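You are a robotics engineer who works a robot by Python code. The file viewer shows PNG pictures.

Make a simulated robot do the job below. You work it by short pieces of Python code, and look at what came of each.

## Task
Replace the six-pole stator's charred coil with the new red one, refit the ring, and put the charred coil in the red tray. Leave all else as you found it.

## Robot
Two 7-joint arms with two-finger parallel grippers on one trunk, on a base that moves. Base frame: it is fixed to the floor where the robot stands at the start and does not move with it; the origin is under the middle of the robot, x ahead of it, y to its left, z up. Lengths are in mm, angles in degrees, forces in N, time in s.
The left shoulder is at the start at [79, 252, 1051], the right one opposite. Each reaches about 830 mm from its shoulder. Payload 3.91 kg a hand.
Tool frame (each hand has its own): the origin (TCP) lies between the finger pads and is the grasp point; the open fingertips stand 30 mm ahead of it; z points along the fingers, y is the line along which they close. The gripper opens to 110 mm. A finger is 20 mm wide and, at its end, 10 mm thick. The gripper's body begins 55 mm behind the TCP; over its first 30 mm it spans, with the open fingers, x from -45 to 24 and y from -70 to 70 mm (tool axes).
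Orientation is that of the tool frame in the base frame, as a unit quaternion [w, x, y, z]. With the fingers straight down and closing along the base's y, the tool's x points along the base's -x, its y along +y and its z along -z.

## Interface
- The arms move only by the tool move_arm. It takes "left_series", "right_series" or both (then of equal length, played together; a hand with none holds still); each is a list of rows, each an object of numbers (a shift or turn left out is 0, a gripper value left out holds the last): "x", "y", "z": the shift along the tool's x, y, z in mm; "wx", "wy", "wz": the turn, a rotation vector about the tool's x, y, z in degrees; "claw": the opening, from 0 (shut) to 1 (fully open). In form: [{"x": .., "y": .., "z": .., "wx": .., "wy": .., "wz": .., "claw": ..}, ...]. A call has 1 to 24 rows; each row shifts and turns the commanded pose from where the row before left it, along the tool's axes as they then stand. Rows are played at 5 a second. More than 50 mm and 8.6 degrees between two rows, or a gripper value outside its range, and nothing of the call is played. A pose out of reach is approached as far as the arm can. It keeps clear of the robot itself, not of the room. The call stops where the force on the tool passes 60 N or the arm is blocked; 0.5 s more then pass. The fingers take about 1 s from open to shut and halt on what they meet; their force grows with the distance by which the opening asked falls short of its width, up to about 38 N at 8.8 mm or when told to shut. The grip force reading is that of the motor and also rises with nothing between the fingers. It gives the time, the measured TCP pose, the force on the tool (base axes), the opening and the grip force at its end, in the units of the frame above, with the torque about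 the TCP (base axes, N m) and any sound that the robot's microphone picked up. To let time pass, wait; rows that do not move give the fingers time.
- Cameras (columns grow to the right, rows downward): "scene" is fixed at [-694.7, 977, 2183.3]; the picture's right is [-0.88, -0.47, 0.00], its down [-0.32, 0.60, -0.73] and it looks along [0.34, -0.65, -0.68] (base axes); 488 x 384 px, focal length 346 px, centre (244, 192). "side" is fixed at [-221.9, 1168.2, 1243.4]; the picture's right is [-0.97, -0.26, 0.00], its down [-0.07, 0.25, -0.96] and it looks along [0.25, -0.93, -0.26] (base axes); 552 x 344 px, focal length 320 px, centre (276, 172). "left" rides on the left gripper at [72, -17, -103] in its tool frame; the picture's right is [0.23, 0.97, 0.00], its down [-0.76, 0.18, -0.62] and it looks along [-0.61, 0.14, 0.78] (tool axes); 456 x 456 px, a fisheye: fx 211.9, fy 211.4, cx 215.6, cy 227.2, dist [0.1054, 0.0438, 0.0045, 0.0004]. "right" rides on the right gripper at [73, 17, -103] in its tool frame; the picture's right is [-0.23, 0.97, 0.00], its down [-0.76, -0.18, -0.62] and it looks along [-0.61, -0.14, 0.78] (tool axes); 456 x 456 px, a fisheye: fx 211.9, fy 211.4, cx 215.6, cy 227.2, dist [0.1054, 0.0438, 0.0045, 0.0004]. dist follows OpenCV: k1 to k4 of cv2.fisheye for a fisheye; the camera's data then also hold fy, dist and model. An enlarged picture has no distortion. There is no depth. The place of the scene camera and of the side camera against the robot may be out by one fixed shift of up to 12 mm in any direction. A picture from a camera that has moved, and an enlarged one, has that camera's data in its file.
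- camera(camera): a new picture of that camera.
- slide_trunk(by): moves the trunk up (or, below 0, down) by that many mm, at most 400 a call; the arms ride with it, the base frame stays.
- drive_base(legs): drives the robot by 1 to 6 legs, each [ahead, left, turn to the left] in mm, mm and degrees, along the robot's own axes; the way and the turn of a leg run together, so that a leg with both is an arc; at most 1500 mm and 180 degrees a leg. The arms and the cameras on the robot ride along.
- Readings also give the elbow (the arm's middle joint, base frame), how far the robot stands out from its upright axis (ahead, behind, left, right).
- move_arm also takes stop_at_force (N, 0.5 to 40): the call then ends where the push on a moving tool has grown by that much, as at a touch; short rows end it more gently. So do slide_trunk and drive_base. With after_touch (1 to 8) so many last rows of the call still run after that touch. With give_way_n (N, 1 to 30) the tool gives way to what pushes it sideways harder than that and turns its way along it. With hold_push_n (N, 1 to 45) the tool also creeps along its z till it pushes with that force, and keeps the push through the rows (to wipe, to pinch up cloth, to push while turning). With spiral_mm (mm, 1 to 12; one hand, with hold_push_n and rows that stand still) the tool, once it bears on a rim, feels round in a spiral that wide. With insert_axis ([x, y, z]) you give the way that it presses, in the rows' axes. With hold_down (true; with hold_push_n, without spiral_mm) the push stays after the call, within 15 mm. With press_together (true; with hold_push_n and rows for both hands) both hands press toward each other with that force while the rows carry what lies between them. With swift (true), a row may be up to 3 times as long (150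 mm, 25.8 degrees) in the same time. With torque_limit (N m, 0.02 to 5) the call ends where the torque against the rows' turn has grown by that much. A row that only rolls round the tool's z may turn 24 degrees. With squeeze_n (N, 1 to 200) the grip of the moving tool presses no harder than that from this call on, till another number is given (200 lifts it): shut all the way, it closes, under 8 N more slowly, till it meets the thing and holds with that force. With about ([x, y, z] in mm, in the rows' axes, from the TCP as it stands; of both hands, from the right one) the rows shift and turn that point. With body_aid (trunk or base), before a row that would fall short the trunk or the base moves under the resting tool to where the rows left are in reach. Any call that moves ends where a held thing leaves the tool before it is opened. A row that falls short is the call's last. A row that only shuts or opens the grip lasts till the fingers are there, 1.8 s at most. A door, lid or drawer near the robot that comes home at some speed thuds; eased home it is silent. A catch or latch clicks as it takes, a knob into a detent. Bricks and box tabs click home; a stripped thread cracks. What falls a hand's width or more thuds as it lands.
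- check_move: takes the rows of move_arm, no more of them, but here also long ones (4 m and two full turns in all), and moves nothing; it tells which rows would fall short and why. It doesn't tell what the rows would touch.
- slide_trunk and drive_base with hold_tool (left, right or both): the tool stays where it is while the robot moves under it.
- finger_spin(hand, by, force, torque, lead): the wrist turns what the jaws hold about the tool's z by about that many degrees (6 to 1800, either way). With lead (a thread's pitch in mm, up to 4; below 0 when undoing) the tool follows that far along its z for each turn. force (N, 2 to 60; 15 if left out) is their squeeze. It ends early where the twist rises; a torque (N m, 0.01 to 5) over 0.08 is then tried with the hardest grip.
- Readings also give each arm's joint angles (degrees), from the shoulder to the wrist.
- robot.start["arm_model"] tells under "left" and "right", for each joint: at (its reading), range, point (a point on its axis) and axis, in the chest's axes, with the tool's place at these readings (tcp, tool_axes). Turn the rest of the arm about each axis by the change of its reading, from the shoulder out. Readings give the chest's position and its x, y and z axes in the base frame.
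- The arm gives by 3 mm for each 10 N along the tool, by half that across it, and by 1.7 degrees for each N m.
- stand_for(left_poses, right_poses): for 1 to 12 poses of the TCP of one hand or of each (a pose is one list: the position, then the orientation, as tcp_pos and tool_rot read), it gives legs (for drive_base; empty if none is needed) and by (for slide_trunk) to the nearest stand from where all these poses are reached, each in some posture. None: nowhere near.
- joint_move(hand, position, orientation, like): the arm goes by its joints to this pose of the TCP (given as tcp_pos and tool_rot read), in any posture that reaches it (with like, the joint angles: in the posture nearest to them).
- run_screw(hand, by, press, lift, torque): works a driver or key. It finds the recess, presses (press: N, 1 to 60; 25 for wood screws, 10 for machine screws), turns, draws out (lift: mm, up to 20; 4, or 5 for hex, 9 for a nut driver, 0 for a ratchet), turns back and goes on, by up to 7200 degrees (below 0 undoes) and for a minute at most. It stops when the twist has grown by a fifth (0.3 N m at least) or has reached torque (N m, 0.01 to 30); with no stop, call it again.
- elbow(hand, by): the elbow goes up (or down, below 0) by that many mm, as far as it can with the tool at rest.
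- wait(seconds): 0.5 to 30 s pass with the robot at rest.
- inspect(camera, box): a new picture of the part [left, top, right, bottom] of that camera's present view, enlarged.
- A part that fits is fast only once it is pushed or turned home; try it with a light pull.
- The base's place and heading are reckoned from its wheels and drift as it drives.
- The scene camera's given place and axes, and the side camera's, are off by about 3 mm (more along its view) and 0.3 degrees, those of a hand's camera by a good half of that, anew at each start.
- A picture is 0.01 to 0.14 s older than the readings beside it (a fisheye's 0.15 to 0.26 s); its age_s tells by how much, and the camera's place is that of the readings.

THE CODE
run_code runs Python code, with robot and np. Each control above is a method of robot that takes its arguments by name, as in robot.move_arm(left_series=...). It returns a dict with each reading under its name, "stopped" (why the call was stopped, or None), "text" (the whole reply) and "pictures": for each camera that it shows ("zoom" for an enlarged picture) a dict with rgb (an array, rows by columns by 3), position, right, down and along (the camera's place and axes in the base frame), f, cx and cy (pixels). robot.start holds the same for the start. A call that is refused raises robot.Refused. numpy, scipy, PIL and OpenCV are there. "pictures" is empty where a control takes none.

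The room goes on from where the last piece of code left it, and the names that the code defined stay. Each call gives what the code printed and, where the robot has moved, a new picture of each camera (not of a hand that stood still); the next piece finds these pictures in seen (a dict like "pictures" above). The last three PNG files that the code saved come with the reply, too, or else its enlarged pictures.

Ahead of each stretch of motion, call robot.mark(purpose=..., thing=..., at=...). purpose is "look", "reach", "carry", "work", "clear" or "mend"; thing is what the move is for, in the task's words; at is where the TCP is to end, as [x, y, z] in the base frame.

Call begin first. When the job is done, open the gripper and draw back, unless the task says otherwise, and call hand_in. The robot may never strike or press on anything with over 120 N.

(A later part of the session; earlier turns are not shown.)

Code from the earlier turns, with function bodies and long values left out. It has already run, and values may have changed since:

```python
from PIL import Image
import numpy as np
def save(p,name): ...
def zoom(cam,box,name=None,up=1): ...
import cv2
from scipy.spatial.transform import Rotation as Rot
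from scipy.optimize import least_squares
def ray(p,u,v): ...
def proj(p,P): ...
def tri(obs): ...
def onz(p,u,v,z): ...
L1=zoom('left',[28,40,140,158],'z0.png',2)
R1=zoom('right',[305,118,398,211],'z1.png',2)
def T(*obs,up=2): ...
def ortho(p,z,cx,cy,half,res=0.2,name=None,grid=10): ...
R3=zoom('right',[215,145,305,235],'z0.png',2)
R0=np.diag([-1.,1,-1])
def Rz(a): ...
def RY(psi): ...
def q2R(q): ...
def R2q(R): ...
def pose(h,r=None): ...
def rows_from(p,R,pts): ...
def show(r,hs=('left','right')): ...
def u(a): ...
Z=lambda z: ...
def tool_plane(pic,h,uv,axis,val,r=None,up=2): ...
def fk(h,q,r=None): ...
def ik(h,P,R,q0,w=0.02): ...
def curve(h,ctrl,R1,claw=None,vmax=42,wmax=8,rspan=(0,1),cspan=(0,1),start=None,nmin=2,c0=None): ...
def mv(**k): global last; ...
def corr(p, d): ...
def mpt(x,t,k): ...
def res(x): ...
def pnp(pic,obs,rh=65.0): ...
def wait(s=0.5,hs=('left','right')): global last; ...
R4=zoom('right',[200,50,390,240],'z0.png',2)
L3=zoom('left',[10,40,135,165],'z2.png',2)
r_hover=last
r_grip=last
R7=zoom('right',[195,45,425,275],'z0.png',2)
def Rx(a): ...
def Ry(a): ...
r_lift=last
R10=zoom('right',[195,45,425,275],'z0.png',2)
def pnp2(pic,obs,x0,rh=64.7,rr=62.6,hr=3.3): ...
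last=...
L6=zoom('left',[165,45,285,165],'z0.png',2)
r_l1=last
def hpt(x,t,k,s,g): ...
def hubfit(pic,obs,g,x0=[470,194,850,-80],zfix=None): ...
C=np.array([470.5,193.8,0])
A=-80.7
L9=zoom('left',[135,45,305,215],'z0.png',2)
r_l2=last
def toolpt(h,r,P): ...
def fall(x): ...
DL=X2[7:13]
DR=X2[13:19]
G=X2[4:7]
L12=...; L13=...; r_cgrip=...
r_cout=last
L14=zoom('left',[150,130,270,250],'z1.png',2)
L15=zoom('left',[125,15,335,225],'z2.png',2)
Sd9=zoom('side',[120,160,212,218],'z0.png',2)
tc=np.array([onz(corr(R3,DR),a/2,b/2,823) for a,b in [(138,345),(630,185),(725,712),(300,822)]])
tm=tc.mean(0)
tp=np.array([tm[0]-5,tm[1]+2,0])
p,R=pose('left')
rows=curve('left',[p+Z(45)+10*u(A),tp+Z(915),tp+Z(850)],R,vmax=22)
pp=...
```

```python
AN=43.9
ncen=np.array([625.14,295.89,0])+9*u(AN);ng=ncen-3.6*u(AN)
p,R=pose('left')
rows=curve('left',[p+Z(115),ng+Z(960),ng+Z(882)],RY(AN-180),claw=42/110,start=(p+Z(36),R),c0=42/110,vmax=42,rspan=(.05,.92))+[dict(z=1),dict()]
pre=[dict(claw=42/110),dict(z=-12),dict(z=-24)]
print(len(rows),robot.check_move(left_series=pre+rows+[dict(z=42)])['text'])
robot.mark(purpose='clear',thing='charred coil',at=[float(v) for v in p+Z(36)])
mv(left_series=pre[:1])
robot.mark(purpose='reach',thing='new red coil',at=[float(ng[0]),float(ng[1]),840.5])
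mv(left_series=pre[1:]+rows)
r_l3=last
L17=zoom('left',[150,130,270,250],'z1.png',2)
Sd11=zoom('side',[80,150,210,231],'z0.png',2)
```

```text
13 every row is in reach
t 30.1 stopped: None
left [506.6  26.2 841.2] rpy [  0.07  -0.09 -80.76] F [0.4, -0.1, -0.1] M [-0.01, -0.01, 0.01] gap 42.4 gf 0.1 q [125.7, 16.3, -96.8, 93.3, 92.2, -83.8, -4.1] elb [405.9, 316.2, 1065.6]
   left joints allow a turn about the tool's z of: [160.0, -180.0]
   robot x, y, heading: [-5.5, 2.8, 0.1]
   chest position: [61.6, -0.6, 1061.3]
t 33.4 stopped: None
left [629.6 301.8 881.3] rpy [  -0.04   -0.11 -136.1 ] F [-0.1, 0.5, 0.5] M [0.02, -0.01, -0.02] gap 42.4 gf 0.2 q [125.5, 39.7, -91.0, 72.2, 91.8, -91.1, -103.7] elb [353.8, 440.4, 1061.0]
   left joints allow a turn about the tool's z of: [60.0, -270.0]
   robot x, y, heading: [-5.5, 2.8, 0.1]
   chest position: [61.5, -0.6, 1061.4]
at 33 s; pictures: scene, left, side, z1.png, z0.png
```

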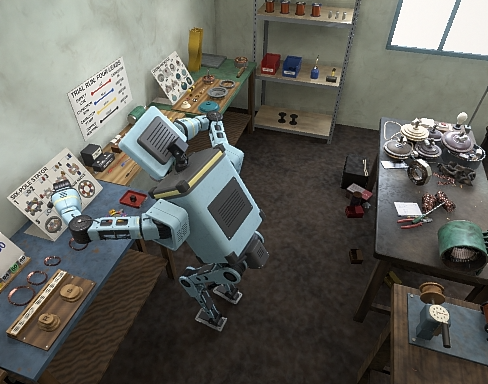

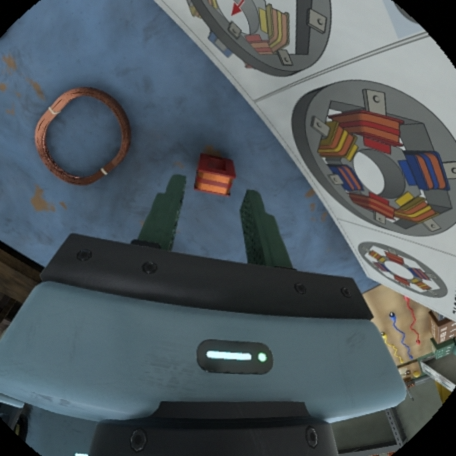

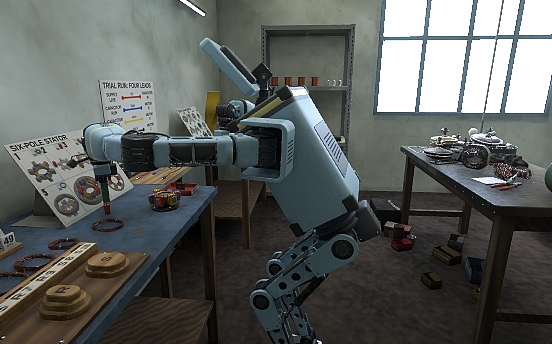

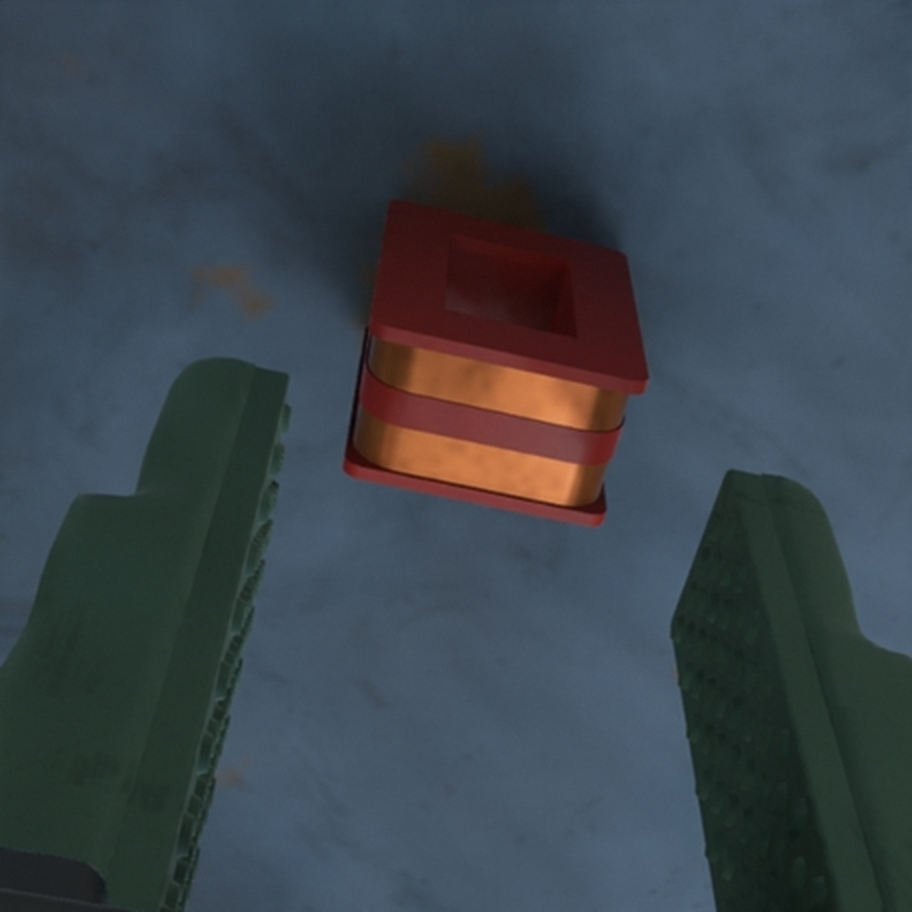

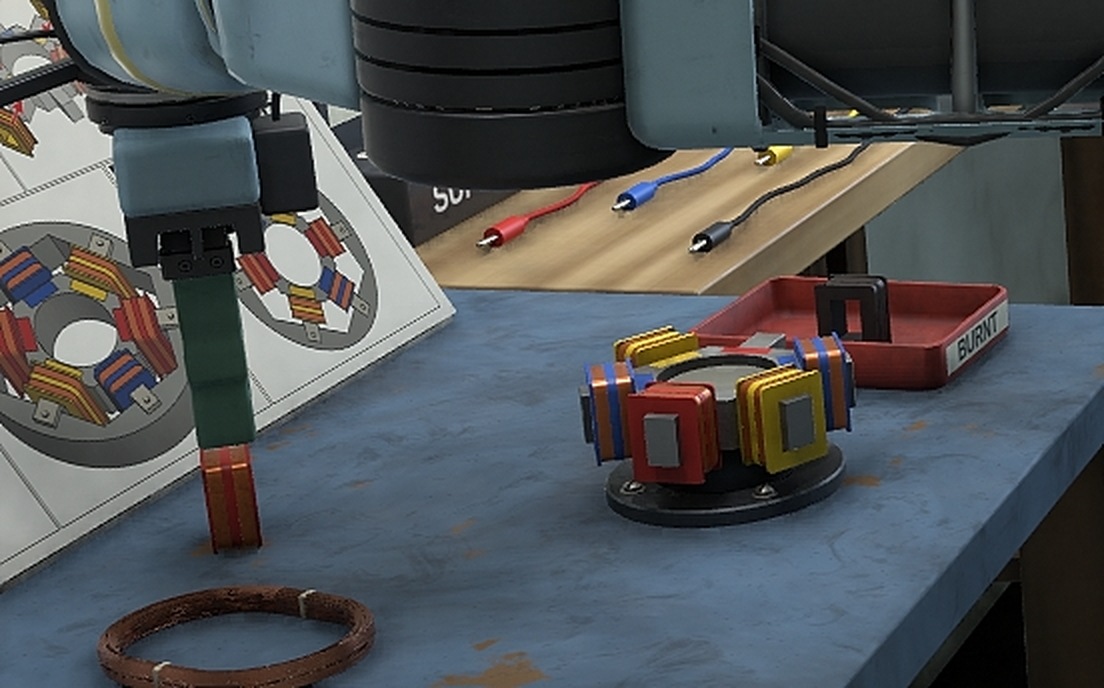

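```python
p,R=pose('left')
tt=np.array([R.T@(onz(L17,uv[0]/2,uv[1]/2,836.6)-p) for uv in [(368,320),(650,380),(342,473),(602,528)]]);print(tt,R.T@(L17['position']-p))
cam0=np.array([73.53,-18.21,-102.87]);off=R.T@(L17['position']-p)-cam0
dx=(tt[:2,0].mean()-off[0]+0.9)-12.9;dy=tt[:,1].mean()-off[1]+1.95;print(dx,dy)
assert abs(dx)<4 and abs(dy)<3
mv(left_series=[dict(z=12,x=float(dx),y=float(dy)),dict(z=16),dict(z=9),dict(z=3.5)])
mv(left_series=[dict(claw=0),dict(claw=0)],squeeze_n=200)
r_ngrip=last
L18=zoom('left',[150,130,270,250],'z1.png',2)
```

```text
[[  8.7  -14.17  44.69]
 [  8.88  15.58  44.67]
 [ -9.08 -13.92  44.73]
 [ -9.34  15.45  44.71]] [  71.65  -15.46 -101.62]
-1.3366505076724096 -0.06465425022952931
t 34.4 stopped: None
left [628.7 299.6 839.5] rpy [  -0.04   -0.11 -136.1 ] F [0.9, -0.6, 0.6] M [-0.02, -0.02, -0.03] gap 42.4 gf 0.0 q [122.6, 39.7, -93.2, 72.5, 90.9, -86.6, -103.3] elb [353.9, 440.6, 1047.1]
   left joints allow a turn about the tool's z of: [60.0, -270.0]
   robot x, y, heading: [-5.5, 2.8, 0.1]
   chest position: [61.6, -0.6, 1061.5]
t 35.2 stopped: None
left [628.5 298.8 840.5] rpy [  -0.04   -0.11 -136.1 ] F [-1.2, 0.5, 0.2] M [0.02, 0.01, -0.01] gap 29.6 gf 38.1 q [122.6, 39.5, -93.2, 72.2, 90.9, -86.7, -103.4] elb [353.9, 440.6, 1047.1]
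   left joints allow a turn about the tool's z of: [60.0, -270.0]
   robot x, y, heading: [-5.5, 2.8, 0.1]
   chest position: [61.5, -0.6, 1061.5]
at 35 s; pictures: scene, left, side, z1.png
```

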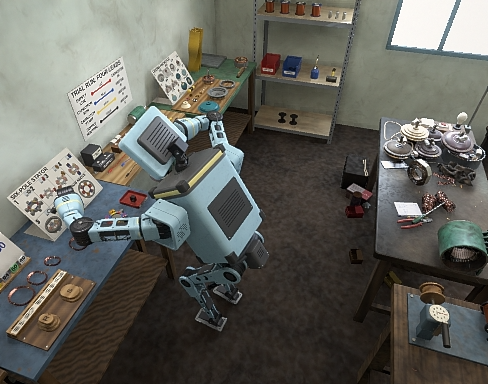

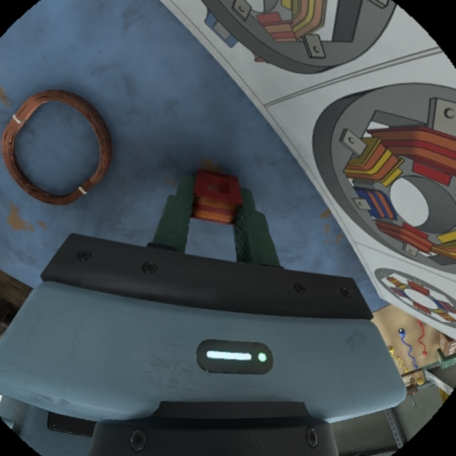

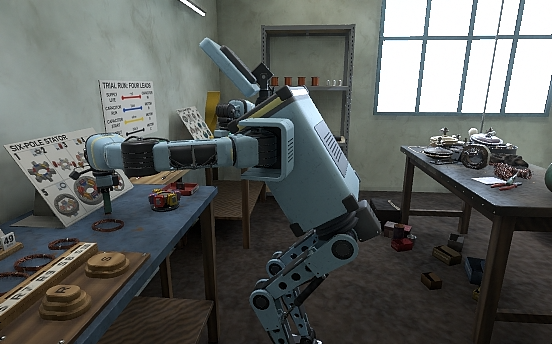

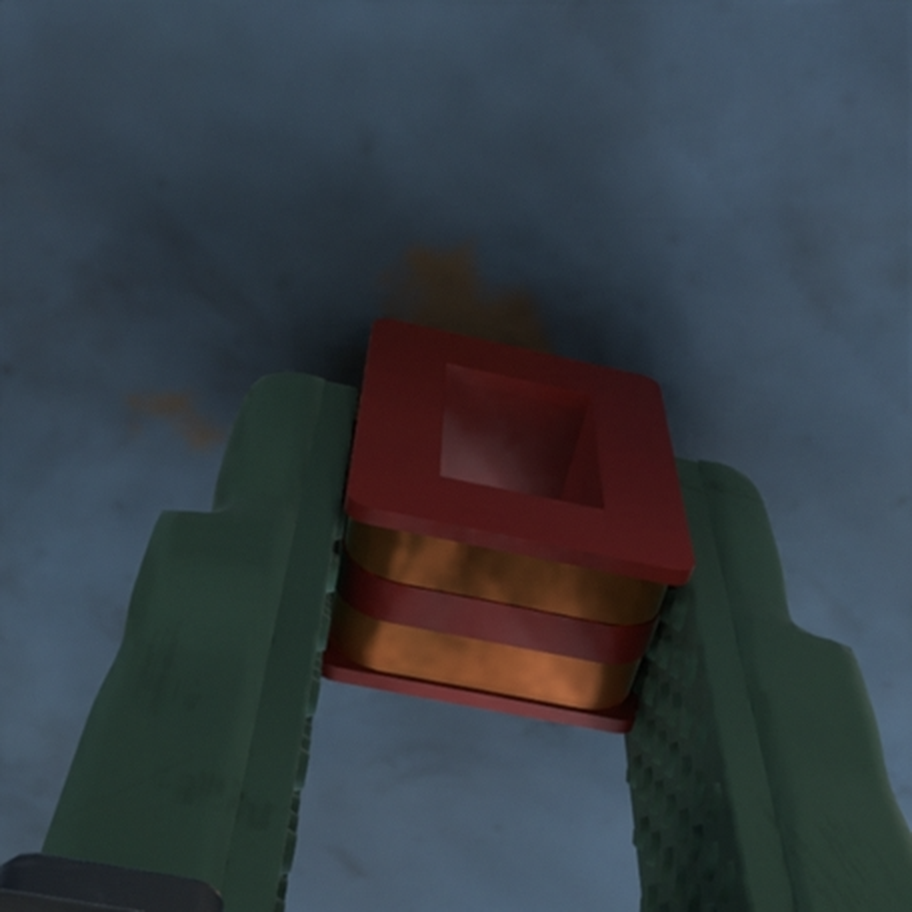

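```python
def camrot(pairs,h):
    Ms=[pose(h,r)[1].T@np.array([p['right'],p['down'],p['along']]).T for p,r in pairs]
    return Rot.from_matrix(Ms).mean().as_matrix(),np.array([pose(h,r)[1].T@(p['position']-pose(h,r)[0]) for p,r in pairs])
ML,PL=camrot([(L1,robot.start),(L6,r_l1),(L9,r_l2),(L12,r_cgrip),(L14,r_cout),(L17,r_l3),(L18,r_ngrip)],'left');print(PL)
MR,PR=camrot([(R1,robot.start),(R4,r_hover),(R7,r_grip),(R10,r_lift)],'right');print(PR)
CAMP={'left':np.array([74.4,-16.26,-102.87]),'right':np.array([73.7,16.9,-102.74])}
def tcam(pic,h):
    q=dict(pic);M=ML if h=='left' else MR
    q['right'],q['down'],q['along']=M.T;q['position']=CAMP[h];return q
def holefit(pic,uvs,tops):
    c_=tcam(pic,'left')
    def f(x):
        Rm=Rot.from_rotvec(x[3:6],degrees=True).as_matrix();r=[]
        for (sy,sz),uv in zip([(-1,1),(1,1),(1,-1),(-1,-1)],uvs):
            if uv is not None:r+=list(proj(c_,x[:3]+Rm@np.array([0,sy*7.3,sz*11.2]))[0]*2-np.array(uv)-.5)
        for P,uv in tops: r+=list((proj(c_,x[:3]+Rm@np.array(P))[0]*2-np.array(uv)-.5)/2)
        return np.r_[r,x[3:6]/0.7]
    s=least_squares(f,[12,0,20,0,0,0]);return s.x,np.sqrt(np.mean(s.fun**2))
CP=[(0,-15,18.9),(0,15,18.9),(0,15,-18.9),(0,-15,-18.9),(-18,15,-18.9),(-18,-15,-18.9)]
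hn=holefit(L18,[(446,364),(590,392),(605,508),(440,475)],zip(CP,[(373,317),(658,378),(695,569),(346,504),(630,733),(321,676)]));print(hn)
hc=holefit(L14,[(445,378),None,(606,527),(440,494)],zip(CP,[(372,331),(661,392),(698,591),(343,524),(633,755),(318,698)]));print(hc)
hL15=[('lab',0,-1,(384,593)),('lab',0,1,(519,625)),('lab',1,-1,(564,613)),('lab',1,1,(688,490)),('lab',2,-1,(711,432)),('lab',2,1,(710,210)),('lab',3,-1,(679,150)),('lab',3,1,(489,80)),('lab',4,-1,(427,109)),('lab',4,1,(302,308)),('lab',5,-1,(293,378)),('lab',5,1,(347,559)),('hex',0,0,(552,688)),('hex',1,0,(772,484)),('hex',2,0,(787,66)),('hex',4,0,(206,317)),('hex',5,0,(317,633))]
hL13=[('lab',0,-1,(342,638)),('lab',0,1,(470,665)),('lab',1,-1,(511,654)),('lab',1,1,(618,558)),('lab',2,-1,(637,513)),('lab',2,1,(623,347)),('lab',3,-1,(592,305)),('lab',3,1,(423,256)),('lab',4,-1,(369,277)),('lab',4,1,(263,420)),('lab',5,-1,(257,473)),('lab',5,1,(309,612)),('hex',0,0,(504,714)),('hex',1,0,(695,552)),('hex',3,0,(367,148)),('hex',4,0,(179,428)),('hex',5,0,(283,670))]
# level frame at the TCP: x'=-tool x, z up
def lcam(pic,h):
    q=tcam(pic,h)
    for k in('right','down','along','position'):q[k]=R0@q[k]
    return q
for pic,o in ((L13,hL13),(L15,hL15)):
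    x,e=hubfit(lcam(pic,'left'),o,G,x0=[-60,0,-9,0]);print('hub in tool',R0@x[:3],x[3],e)
for uv in [(466,415),(623,445),(519,153),(698,194)]:
    P=onz(lcam(L14,'left'),uv[0]/2,uv[1]/2,x[2]);print(R0@P,Rz(-x[3])@(P-x[:3]))
```

```text
[[  72.6   -17.79 -104.54]
 [  71.86  -17.08 -104.2 ]
 [  73.53  -18.21 -102.87]
 [  71.43  -16.65 -103.96]
 [  71.89  -16.37 -103.66]
 [  71.65  -15.46 -101.62]
 [  73.54  -16.7  -103.82]]
[[  72.04   17.86 -102.76]
 [  73.68   17.2  -102.74]
 [  73.64   18.41 -102.  ]
 [  71.26   17.5  -103.09]]
Traceback (most recent call last):
  File "code35", line 21, in <module>
    hn=holefit(L18,[(446,364),(590,392),(605,508),(440,475)],zip(CP,[(373,317),(658,378),(695,569),(346,504),(630,733),(321,676)]));print(hn)
  File "code35", line 19, in holefit
    s=least_squares(f,[12,0,20,0,0,0]);return s.x,np.sqrt(np.mean(s.fun**2))
ValueError: operands could not be broadcast together with shapes (11,) (23,)
at 35 s; pictures: none, as the robot has not moved
```

```python
hn=holefit(L18,[(446,364),(590,392),(605,508),(440,475)],list(zip(CP,[(373,317),(658,378),(695,569),(346,504),(630,733),(321,676)])));print(hn)
hc=holefit(L14,[(445,378),None,(606,527),(440,494)],list(zip(CP,[(372,331),(661,392),(698,591),(343,524),(633,755),(318,698)])));print(hc)
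hL15=[('lab',0,-1,(384,593)),('lab',0,1,(519,625)),('lab',1,-1,(564,613)),('lab',1,1,(688,490)),('lab',2,-1,(711,432)),('lab',2,1,(710,210)),('lab',3,-1,(679,150)),('lab',3,1,(489,80)),('lab',4,-1,(427,109)),('lab',4,1,(302,308)),('lab',5,-1,(293,378)),('lab',5,1,(347,559)),('hex',0,0,(552,688)),('hex',1,0,(772,484)),('hex',2,0,(787,66)),('hex',4,0,(206,317)),('hex',5,0,(317,633))]
hL13=[('lab',0,-1,(342,638)),('lab',0,1,(470,665)),('lab',1,-1,(511,654)),('lab',1,1,(618,558)),('lab',2,-1,(637,513)),('lab',2,1,(623,347)),('lab',3,-1,(592,305)),('lab',3,1,(423,256)),('lab',4,-1,(369,277)),('lab',4,1,(263,420)),('lab',5,-1,(257,473)),('lab',5,1,(309,612)),('hex',0,0,(504,714)),('hex',1,0,(695,552)),('hex',3,0,(367,148)),('hex',4,0,(179,428)),('hex',5,0,(283,670))]
def lcam(pic,h):
    q=tcam(pic,h)
    for k in('right','down','along','position'):q[k]=R0@q[k]
    return q
for pic,o in ((L13,hL13),(L15,hL15)):
    x,e=hubfit(lcam(pic,'left'),o,G,x0=[-60,0,-9,0]);print('hub in tool',R0@x[:3],x[3],e)
for uv in [(466,415),(623,445),(519,153),(698,194)]:
    P=onz(lcam(L14,'left'),uv[0]/2,uv[1]/2,x[2]);print(R0@P,Rz(-x[3])@(P-x[:3]))
```

```text
(array([11.49,  0.53, 25.42,  0.39,  0.37, -0.35]), np.float64(1.2348605991831214))
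(array([11.22,  0.6 , 22.55,  0.4 ,  0.31, -0.18]), np.float64(1.1142731747084962))
hub in tool [46.02  0.07  9.42] 0.19574130304369095 0.8233756468802655
hub in tool [75.02 -0.08  9.73] 0.2141370770635146 0.8696348205619095
[19.66 -6.25  9.73] [55.34 -6.37 -0.  ]
[19.97  6.95  9.73] [55.08  6.83 -0.  ]
[40.86 -6.93  9.73] [34.14 -6.97 -0.  ]
[40.99  6.68  9.73] [34.06  6.64 -0.  ]
at 35 s; pictures: none, as the robot has not moved
```

```python
pc,Rcout=pose('left',r_cout)
tg=pc+Z(3.1)+0.5*u(A)
p,R=pose('left')
rows=curve('left',[p+Z(120),tg+45*u(A)+30*u(A+90)+Z(110),tg+14*u(A)+Z(15),tg],RY(-80.65),vmax=36,rspan=(.08,.85))+[dict(),dict()]
pp=p.copy();RR=R.copy()
for r in rows:
    pp=pp+RR@np.array([r.get(k,0) for k in 'xyz']);RR=RR@Rot.from_rotvec([r.get(k,0) for k in('wx','wy','wz')],degrees=True).as_matrix();print(pp,round(np.linalg.norm((pp-C)[:2])))
print(len(rows),robot.check_move(left_series=rows)['text'])
robot.mark(purpose='carry',thing='new red coil',at=[float(v) for v in C+46*u(A)+Z(862)])
mv(left_series=rows);print(tg)
r_pre=last
L19=zoom('left',[150,130,270,250],'z1.png',2)
L20=zoom('left',[125,15,335,225],'z2.png',2)
Sd12=zoom('side',[120,160,212,218],'z0.png',2)
```

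```text
[627.94 297.69 854.11] 189
[624.85 291.64 873.94] 183
[617.38 277.4  895.4 ] 169
[605.27 255.22 913.78] 148
[589.46 227.72 926.62] 124
[571.07 197.81 933.07] 101
[551.11 168.21 932.79] 85
[530.68 141.75 925.53] 80
[511.3  121.76 911.42] 83
[495.43 111.73 892.41] 86
[485.63 112.06 874.  ] 83
[481.98 117.81 862.3 ] 77
[481.98 117.81 862.3 ] 77
[481.98 117.81 862.3 ] 77
14 every row is in reach
t 38.2 stopped: None
left [481.7 120.4 860.1] rpy [  0.17   0.15 -80.59] F [-0.3, -0.6, -0.2] M [-0.03, 0.06, 0.01] gap 29.6 gf 37.6 q [126.9, 33.0, -94.6, 108.4, 92.1, -86.8, -5.3] elb [372.8, 405.8, 1067.9]
   left joints allow a turn about the tool's z of: [160.0, -180.0]
   robot x, y, heading: [-5.5, 2.8, 0.1]
   chest position: [62.5, -0.2, 1060.7]
[481.98 117.81 862.3 ]
at 38 s; pictures: scene, left, side, z1.png, z2.png, z0.png
```

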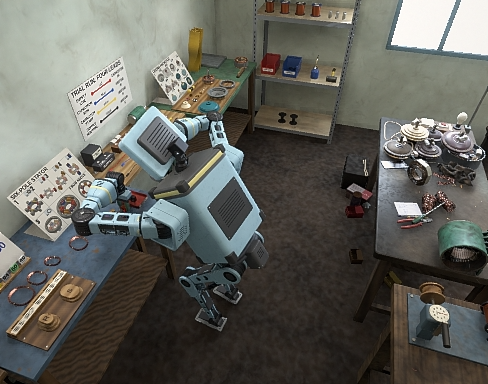

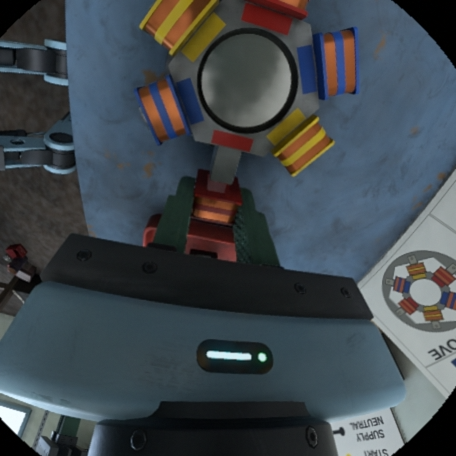

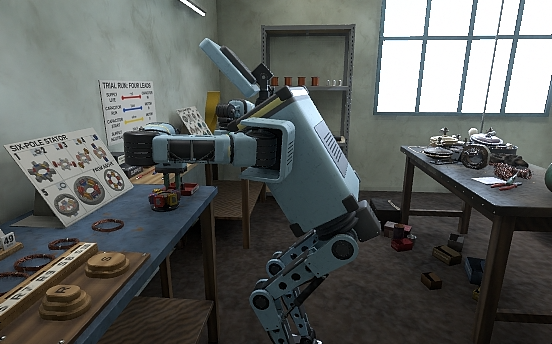

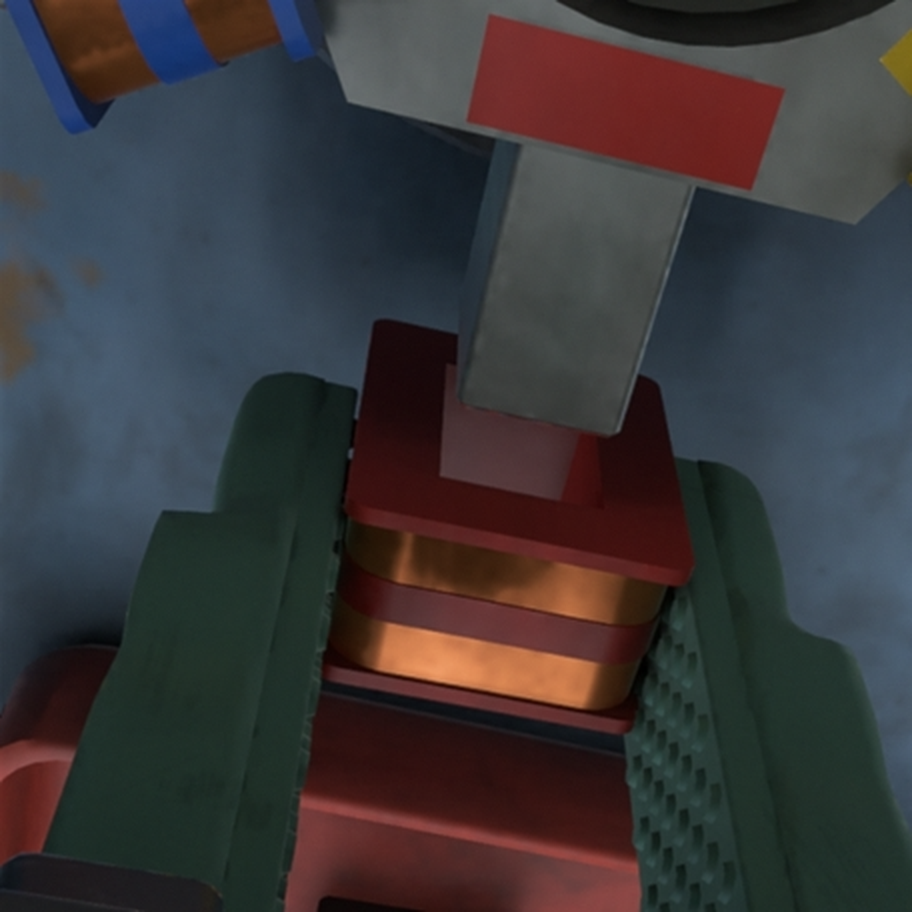

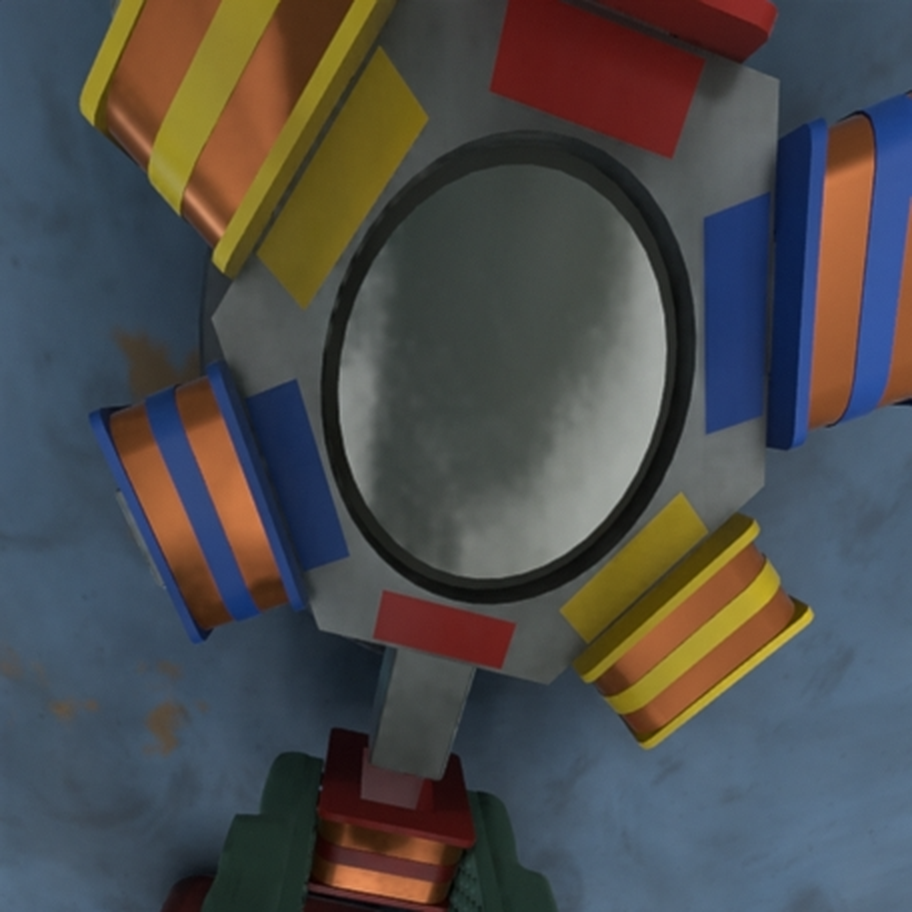

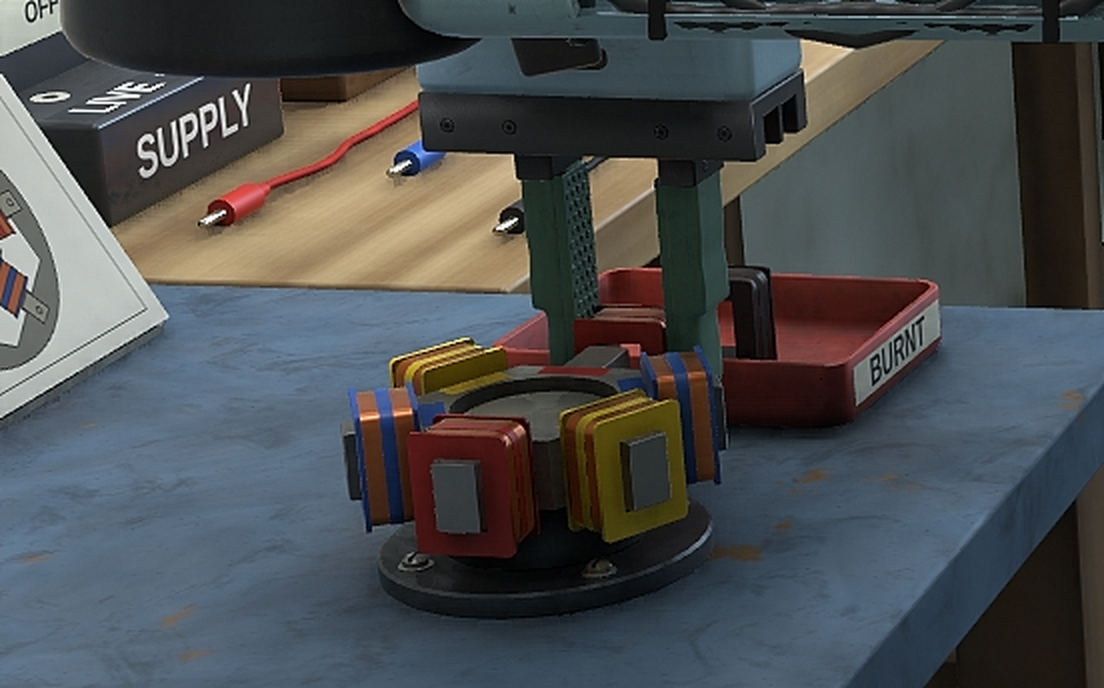

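```python
hL20=[('lab',0,-1,(384,590)),('lab',0,1,(516,623)),('lab',1,-1,(560,610)),('lab',1,1,(682,491)),('lab',2,-1,(706,434)),('lab',2,1,(704,218)),('lab',3,-1,(672,159)),('lab',3,1,(490,91)),('lab',4,-1,(429,119)),('lab',4,1,(306,309)),('lab',5,-1,(297,379)),('lab',5,1,(349,556)),('hex',0,0,(548,685)),('hex',1,0,(765,485)),('hex',2,0,(778,78)),('hex',4,0,(211,318)),('hex',5,0,(318,629))]
x,e=hubfit(lcam(L20,'left'),hL20,G,x0=[-60,0,-9,0]);print('hub in tool',R0@x[:3],x[3],e)
for uv in [(465,403),(619,435),(522,145),(693,186)]:
    P=onz(lcam(L19,'left'),uv[0]/2,uv[1]/2,x[2]);print(R0@P,Rz(-x[3])@(P-x[:3]))
def crop(p,b,s=8):
    return Image.fromarray(np.asarray(p['rgb']).astype(np.uint8)).crop(b).resize(((b[2]-b[0])*s,(b[3]-b[1])*s),Image.BICUBIC)
a=crop(Sd9,(280,140,340,200));b=crop(Sd12,(280,140,340,200))
Image.fromarray(np.clip(np.hstack([a,b])*1.8,0,255).astype(np.uint8)).save('z0.png')
g1=cv2.cvtColor(np.asarray(Sd9['rgb']).astype(np.uint8),cv2.COLOR_RGB2GRAY).astype(np.float32)[45:80,215:380];g2=cv2.cvtColor(np.asarray(Sd12['rgb']).astype(np.uint8),cv2.COLOR_RGB2GRAY).astype(np.float32)[45:80,215:380]
cc_,W=cv2.findTransformECC(g1,g2,np.array([[1,0,-1],[0,1,-2]],np.float32),cv2.MOTION_TRANSLATION);print(W,proj(Sd9,[[480,142,920],[480,142,921],[481,142,920],[480,143,920]]))
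```

```text
hub in tool [74.86  0.12 12.18] -0.08935361194933518 0.7979743701792138
[19.51 -6.34 12.18] [55.35 -6.38  0.  ]
[19.6   6.87 12.18] [55.25  6.83  0.  ]
[40.74 -6.64 12.18] [34.13 -6.71  0.  ]
[40.75  6.63 12.18] [34.1   6.56  0.  ]
[[ 1.    0.   -0.71]
 [ 0.    1.   -2.58]] [[291.14  75.13]
 [291.    73.63]
 [289.76  75.02]
 [290.24  75.53]]
at 38 s; pictures: z0.png
```

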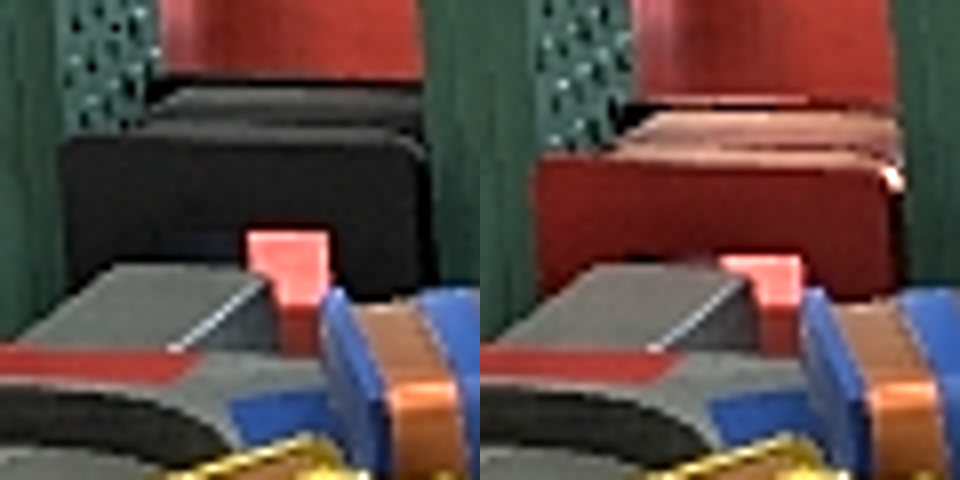

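```python
def stack(cam,box,n=10,seed=0):
    rng=np.random.default_rng(seed);ps=[]
    for i in range(n):
        j=rng.uniform(-6,6,2);w=rng.uniform(92,100)
        cx=(box[0]+box[2])/2+j[0];cy=(box[1]+box[3])/2+j[1]
        ps.append(zoom(cam,[cx-w/2,cy-w*.31,cx+w/2,cy+w*.31]))
    base=dict(ps[0]);k=1000/(box[2]-box[0]);sp_=robot.start['pictures'][cam]
    base['f']=sp_['f']*k;base['cx']=(sp_['cx']-box[0])*k;base['cy']=(sp_['cy']-box[1])*k
    H=int((box[3]-box[1])*k);U,V=np.meshgrid(np.arange(1000)+.5,np.arange(H)+.5);acc=0
    for p in ps:
        mx=((U-base['cx'])/base['f']*p['f']+p['cx']-.5).astype(np.float32);my=((V-base['cy'])/base['f']*p['f']+p['cy']-.5).astype(np.float32)
        acc=acc+cv2.remap(np.asarray(p['rgb']).astype(np.float32),mx,my,cv2.INTER_LINEAR)
    base['rgb']=acc/n;return base
SS=stack('side',[164,182,179,193],12)
Image.fromarray(np.clip(255*(SS['rgb']/200)**0.6,0,255).astype(np.uint8)).save('z0.png')
P0=C+55.3*u(A)+Z(850.5)
print(proj(SS,[P0,P0+Z(1),P0+u(A),P0+u(A+90)])-np.r_[[[0,0]],[proj(SS,P0)[0]]*3])
L21=zoom('left',[183,160,253,230],'z1.png',2)
```

```text
[[445.53 521.45]
 [ -1.49 -16.39]
 [  7.2   -5.44]
 [-16.59  -0.56]]
at 38 s; pictures: z0.png, z1.png
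```

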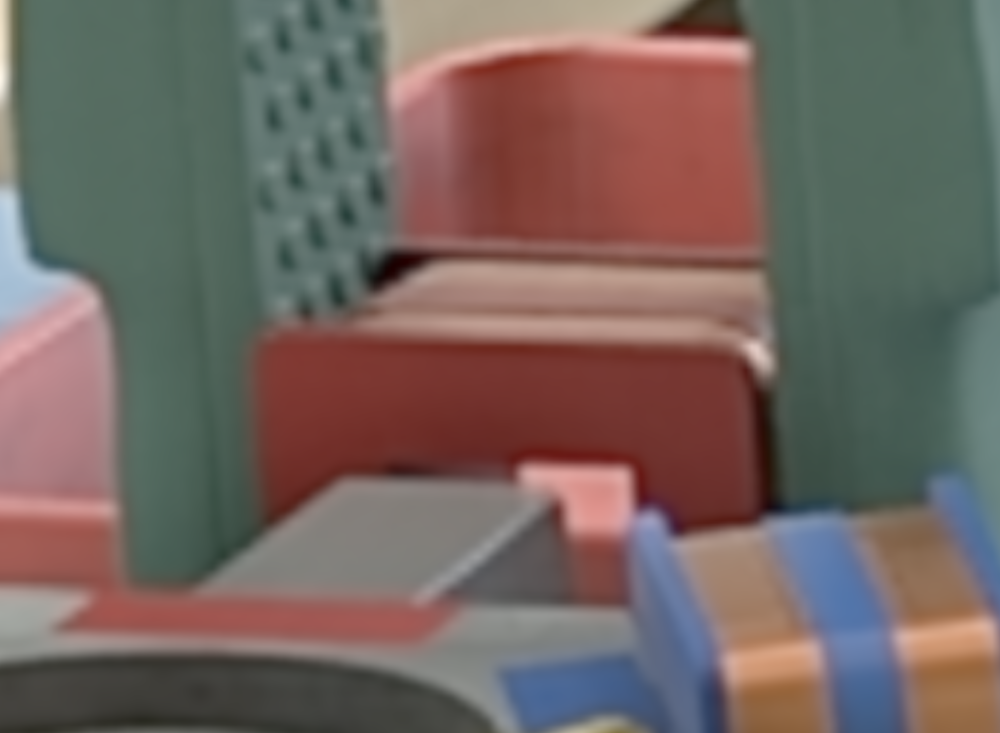

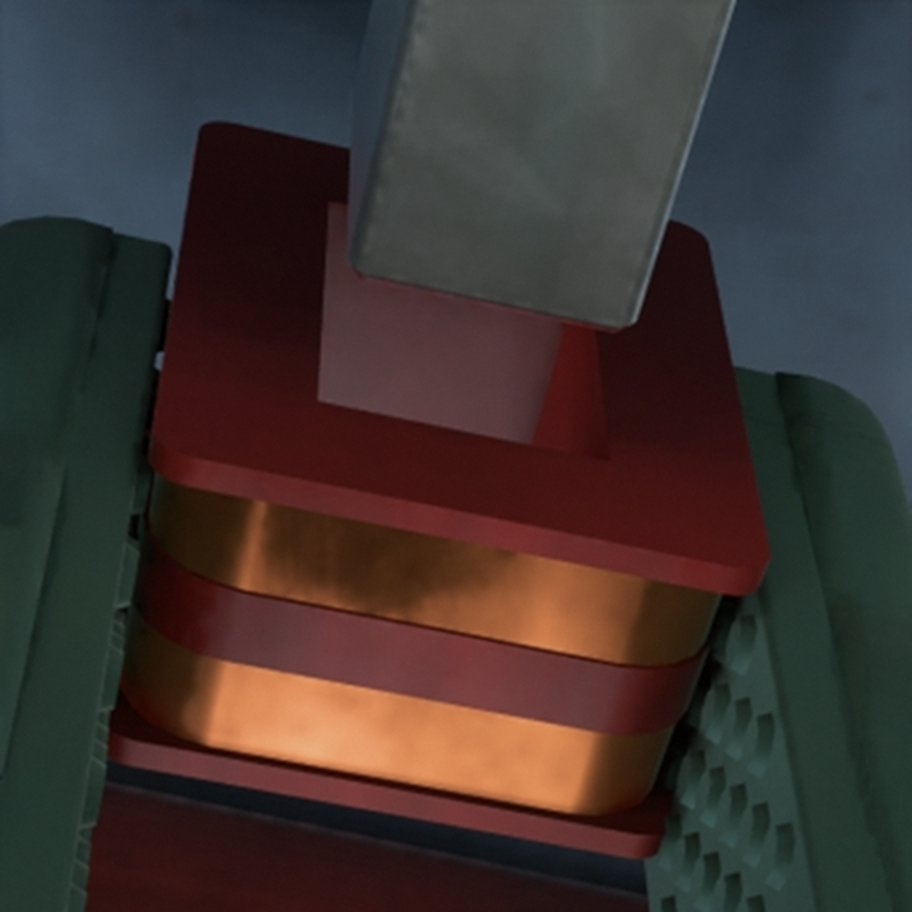

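```python
robot.mark(purpose='work',thing='new red coil',at=[float(v) for v in C+46*u(A)+Z(863)])
mv(left_series=[dict(x=3,z=-1.65),dict(x=3),dict(x=3),dict(x=4),dict(x=5),dict(x=5),dict(x=3.5)],stop_at_force=4)
L22=zoom('left',[150,130,270,250],'z1.png',2)
Sd13=zoom('side',[120,160,212,218],'z0.png',2)
```

```text
t 40.4 stopped: stopped in row 7 (left hand): the force on the tool changed by as much as was asked; the commanded pose now lies on the row's line, as far along as the tool got
left [477.8 143.2 863.6] rpy [  0.17   0.15 -80.59] F [0.1, 0.3, 1.2] M [0.04, 0.01, 0.01] gap 29.6 gf 37.8 q [127.7, 37.1, -95.4, 110.9, 92.4, -86.4, -7.0] elb [362.6, 429.1, 1069.6]
   left joints allow a turn about the tool's z of: [160.0, -180.0]
   robot x, y, heading: [-5.5, 2.8, 0.1]
   chest position: [62.6, -1.3, 1062.0]
   stopped in row 7 (left hand): the force on the tool changed by as much as was asked; the commanded pose now lies on the row's line, as far along as the tool got
at 40 s; pictures: scene, left, side, z1.png, z0.png
```

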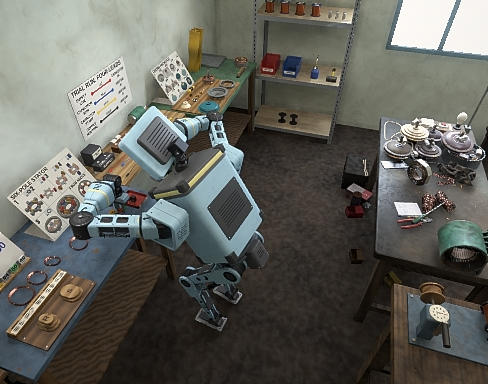

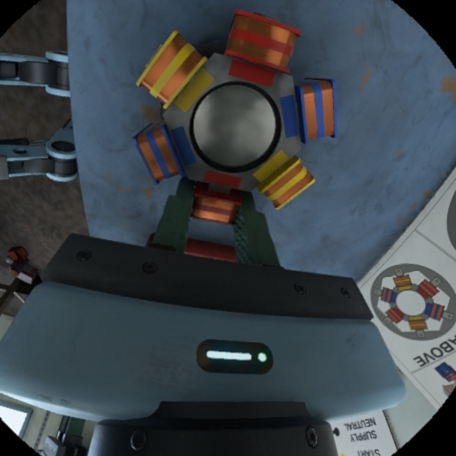

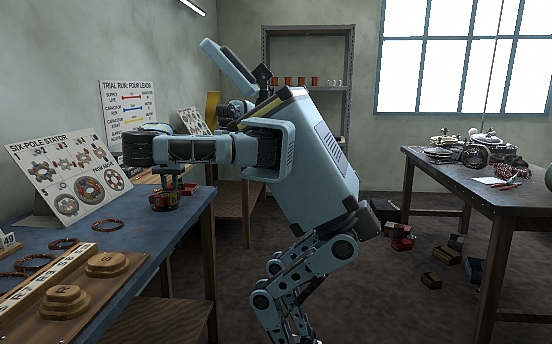

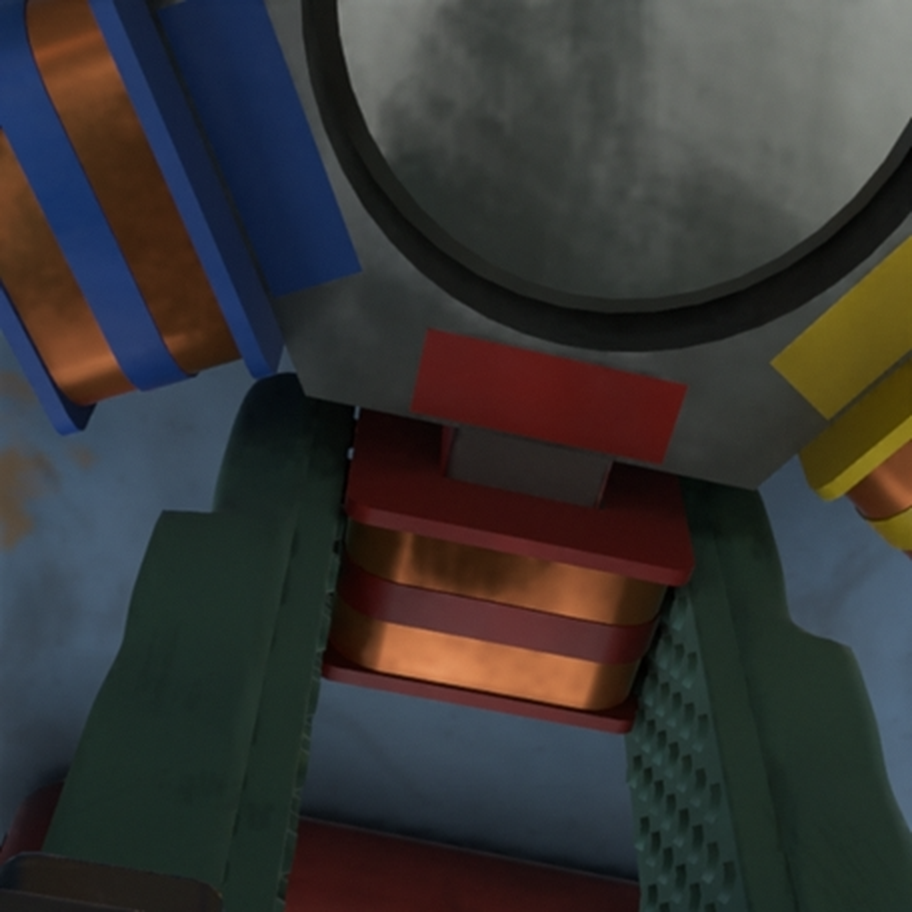

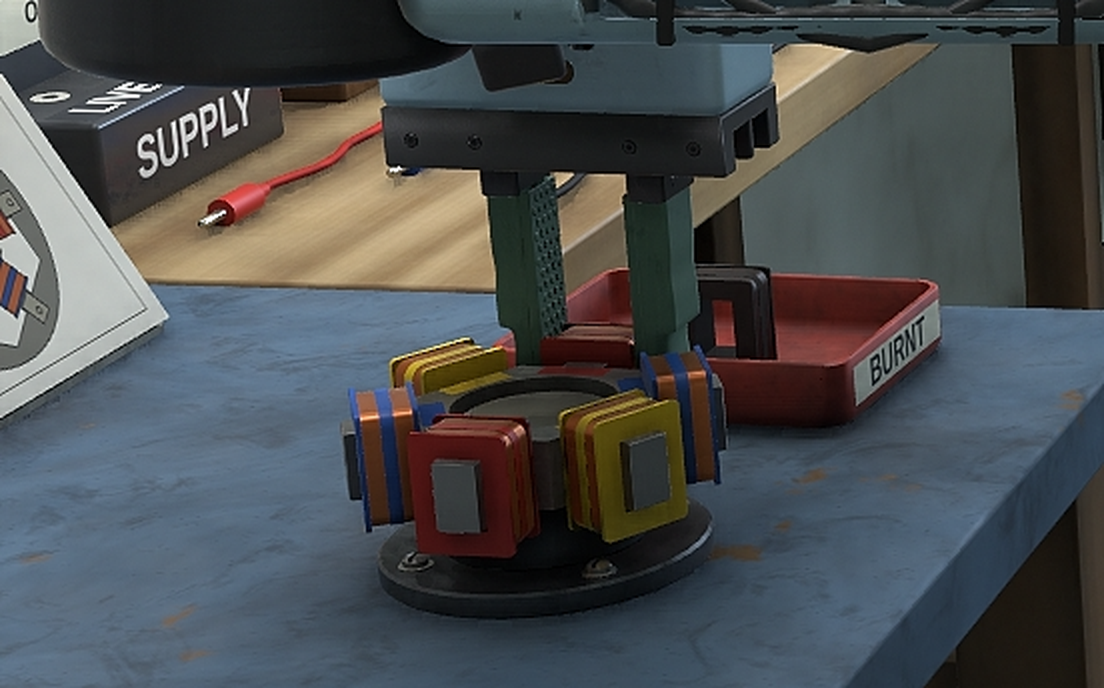

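```python
mv(left_series=[dict(x=1.5,z=-0.3,y=0.15),dict(x=1.5),dict(x=1.5),dict(x=1),dict(x=1),dict(x=0.7)],stop_at_force=11)
L23=zoom('left',[150,130,270,250],'z1.png',2)
L24=zoom('left',[115,15,345,245],'z2.png',2)
Sd14=zoom('side',[120,160,212,218],'z0.png',2)
```

```text
t 42.0 stopped: None
left [478.  149.9 863.3] rpy [  0.     0.   -80.51] F [0.2, -2.6, -2.0] M [-0.11, 0.0, 0.03] gap 29.6 gf 38.2 q [127.7, 38.2, -95.3, 111.5, 92.5, -86.5, -7.5] elb [357.7, 433.3, 1069.1]
   left joints allow a turn about the tool's z of: [160.0, -180.0]
   robot x, y, heading: [-5.5, 2.8, 0.1]
   chest position: [62.7, -1.6, 1061.9]
at 42 s; pictures: scene, left, side, z1.png, z2.png, z0.png
```

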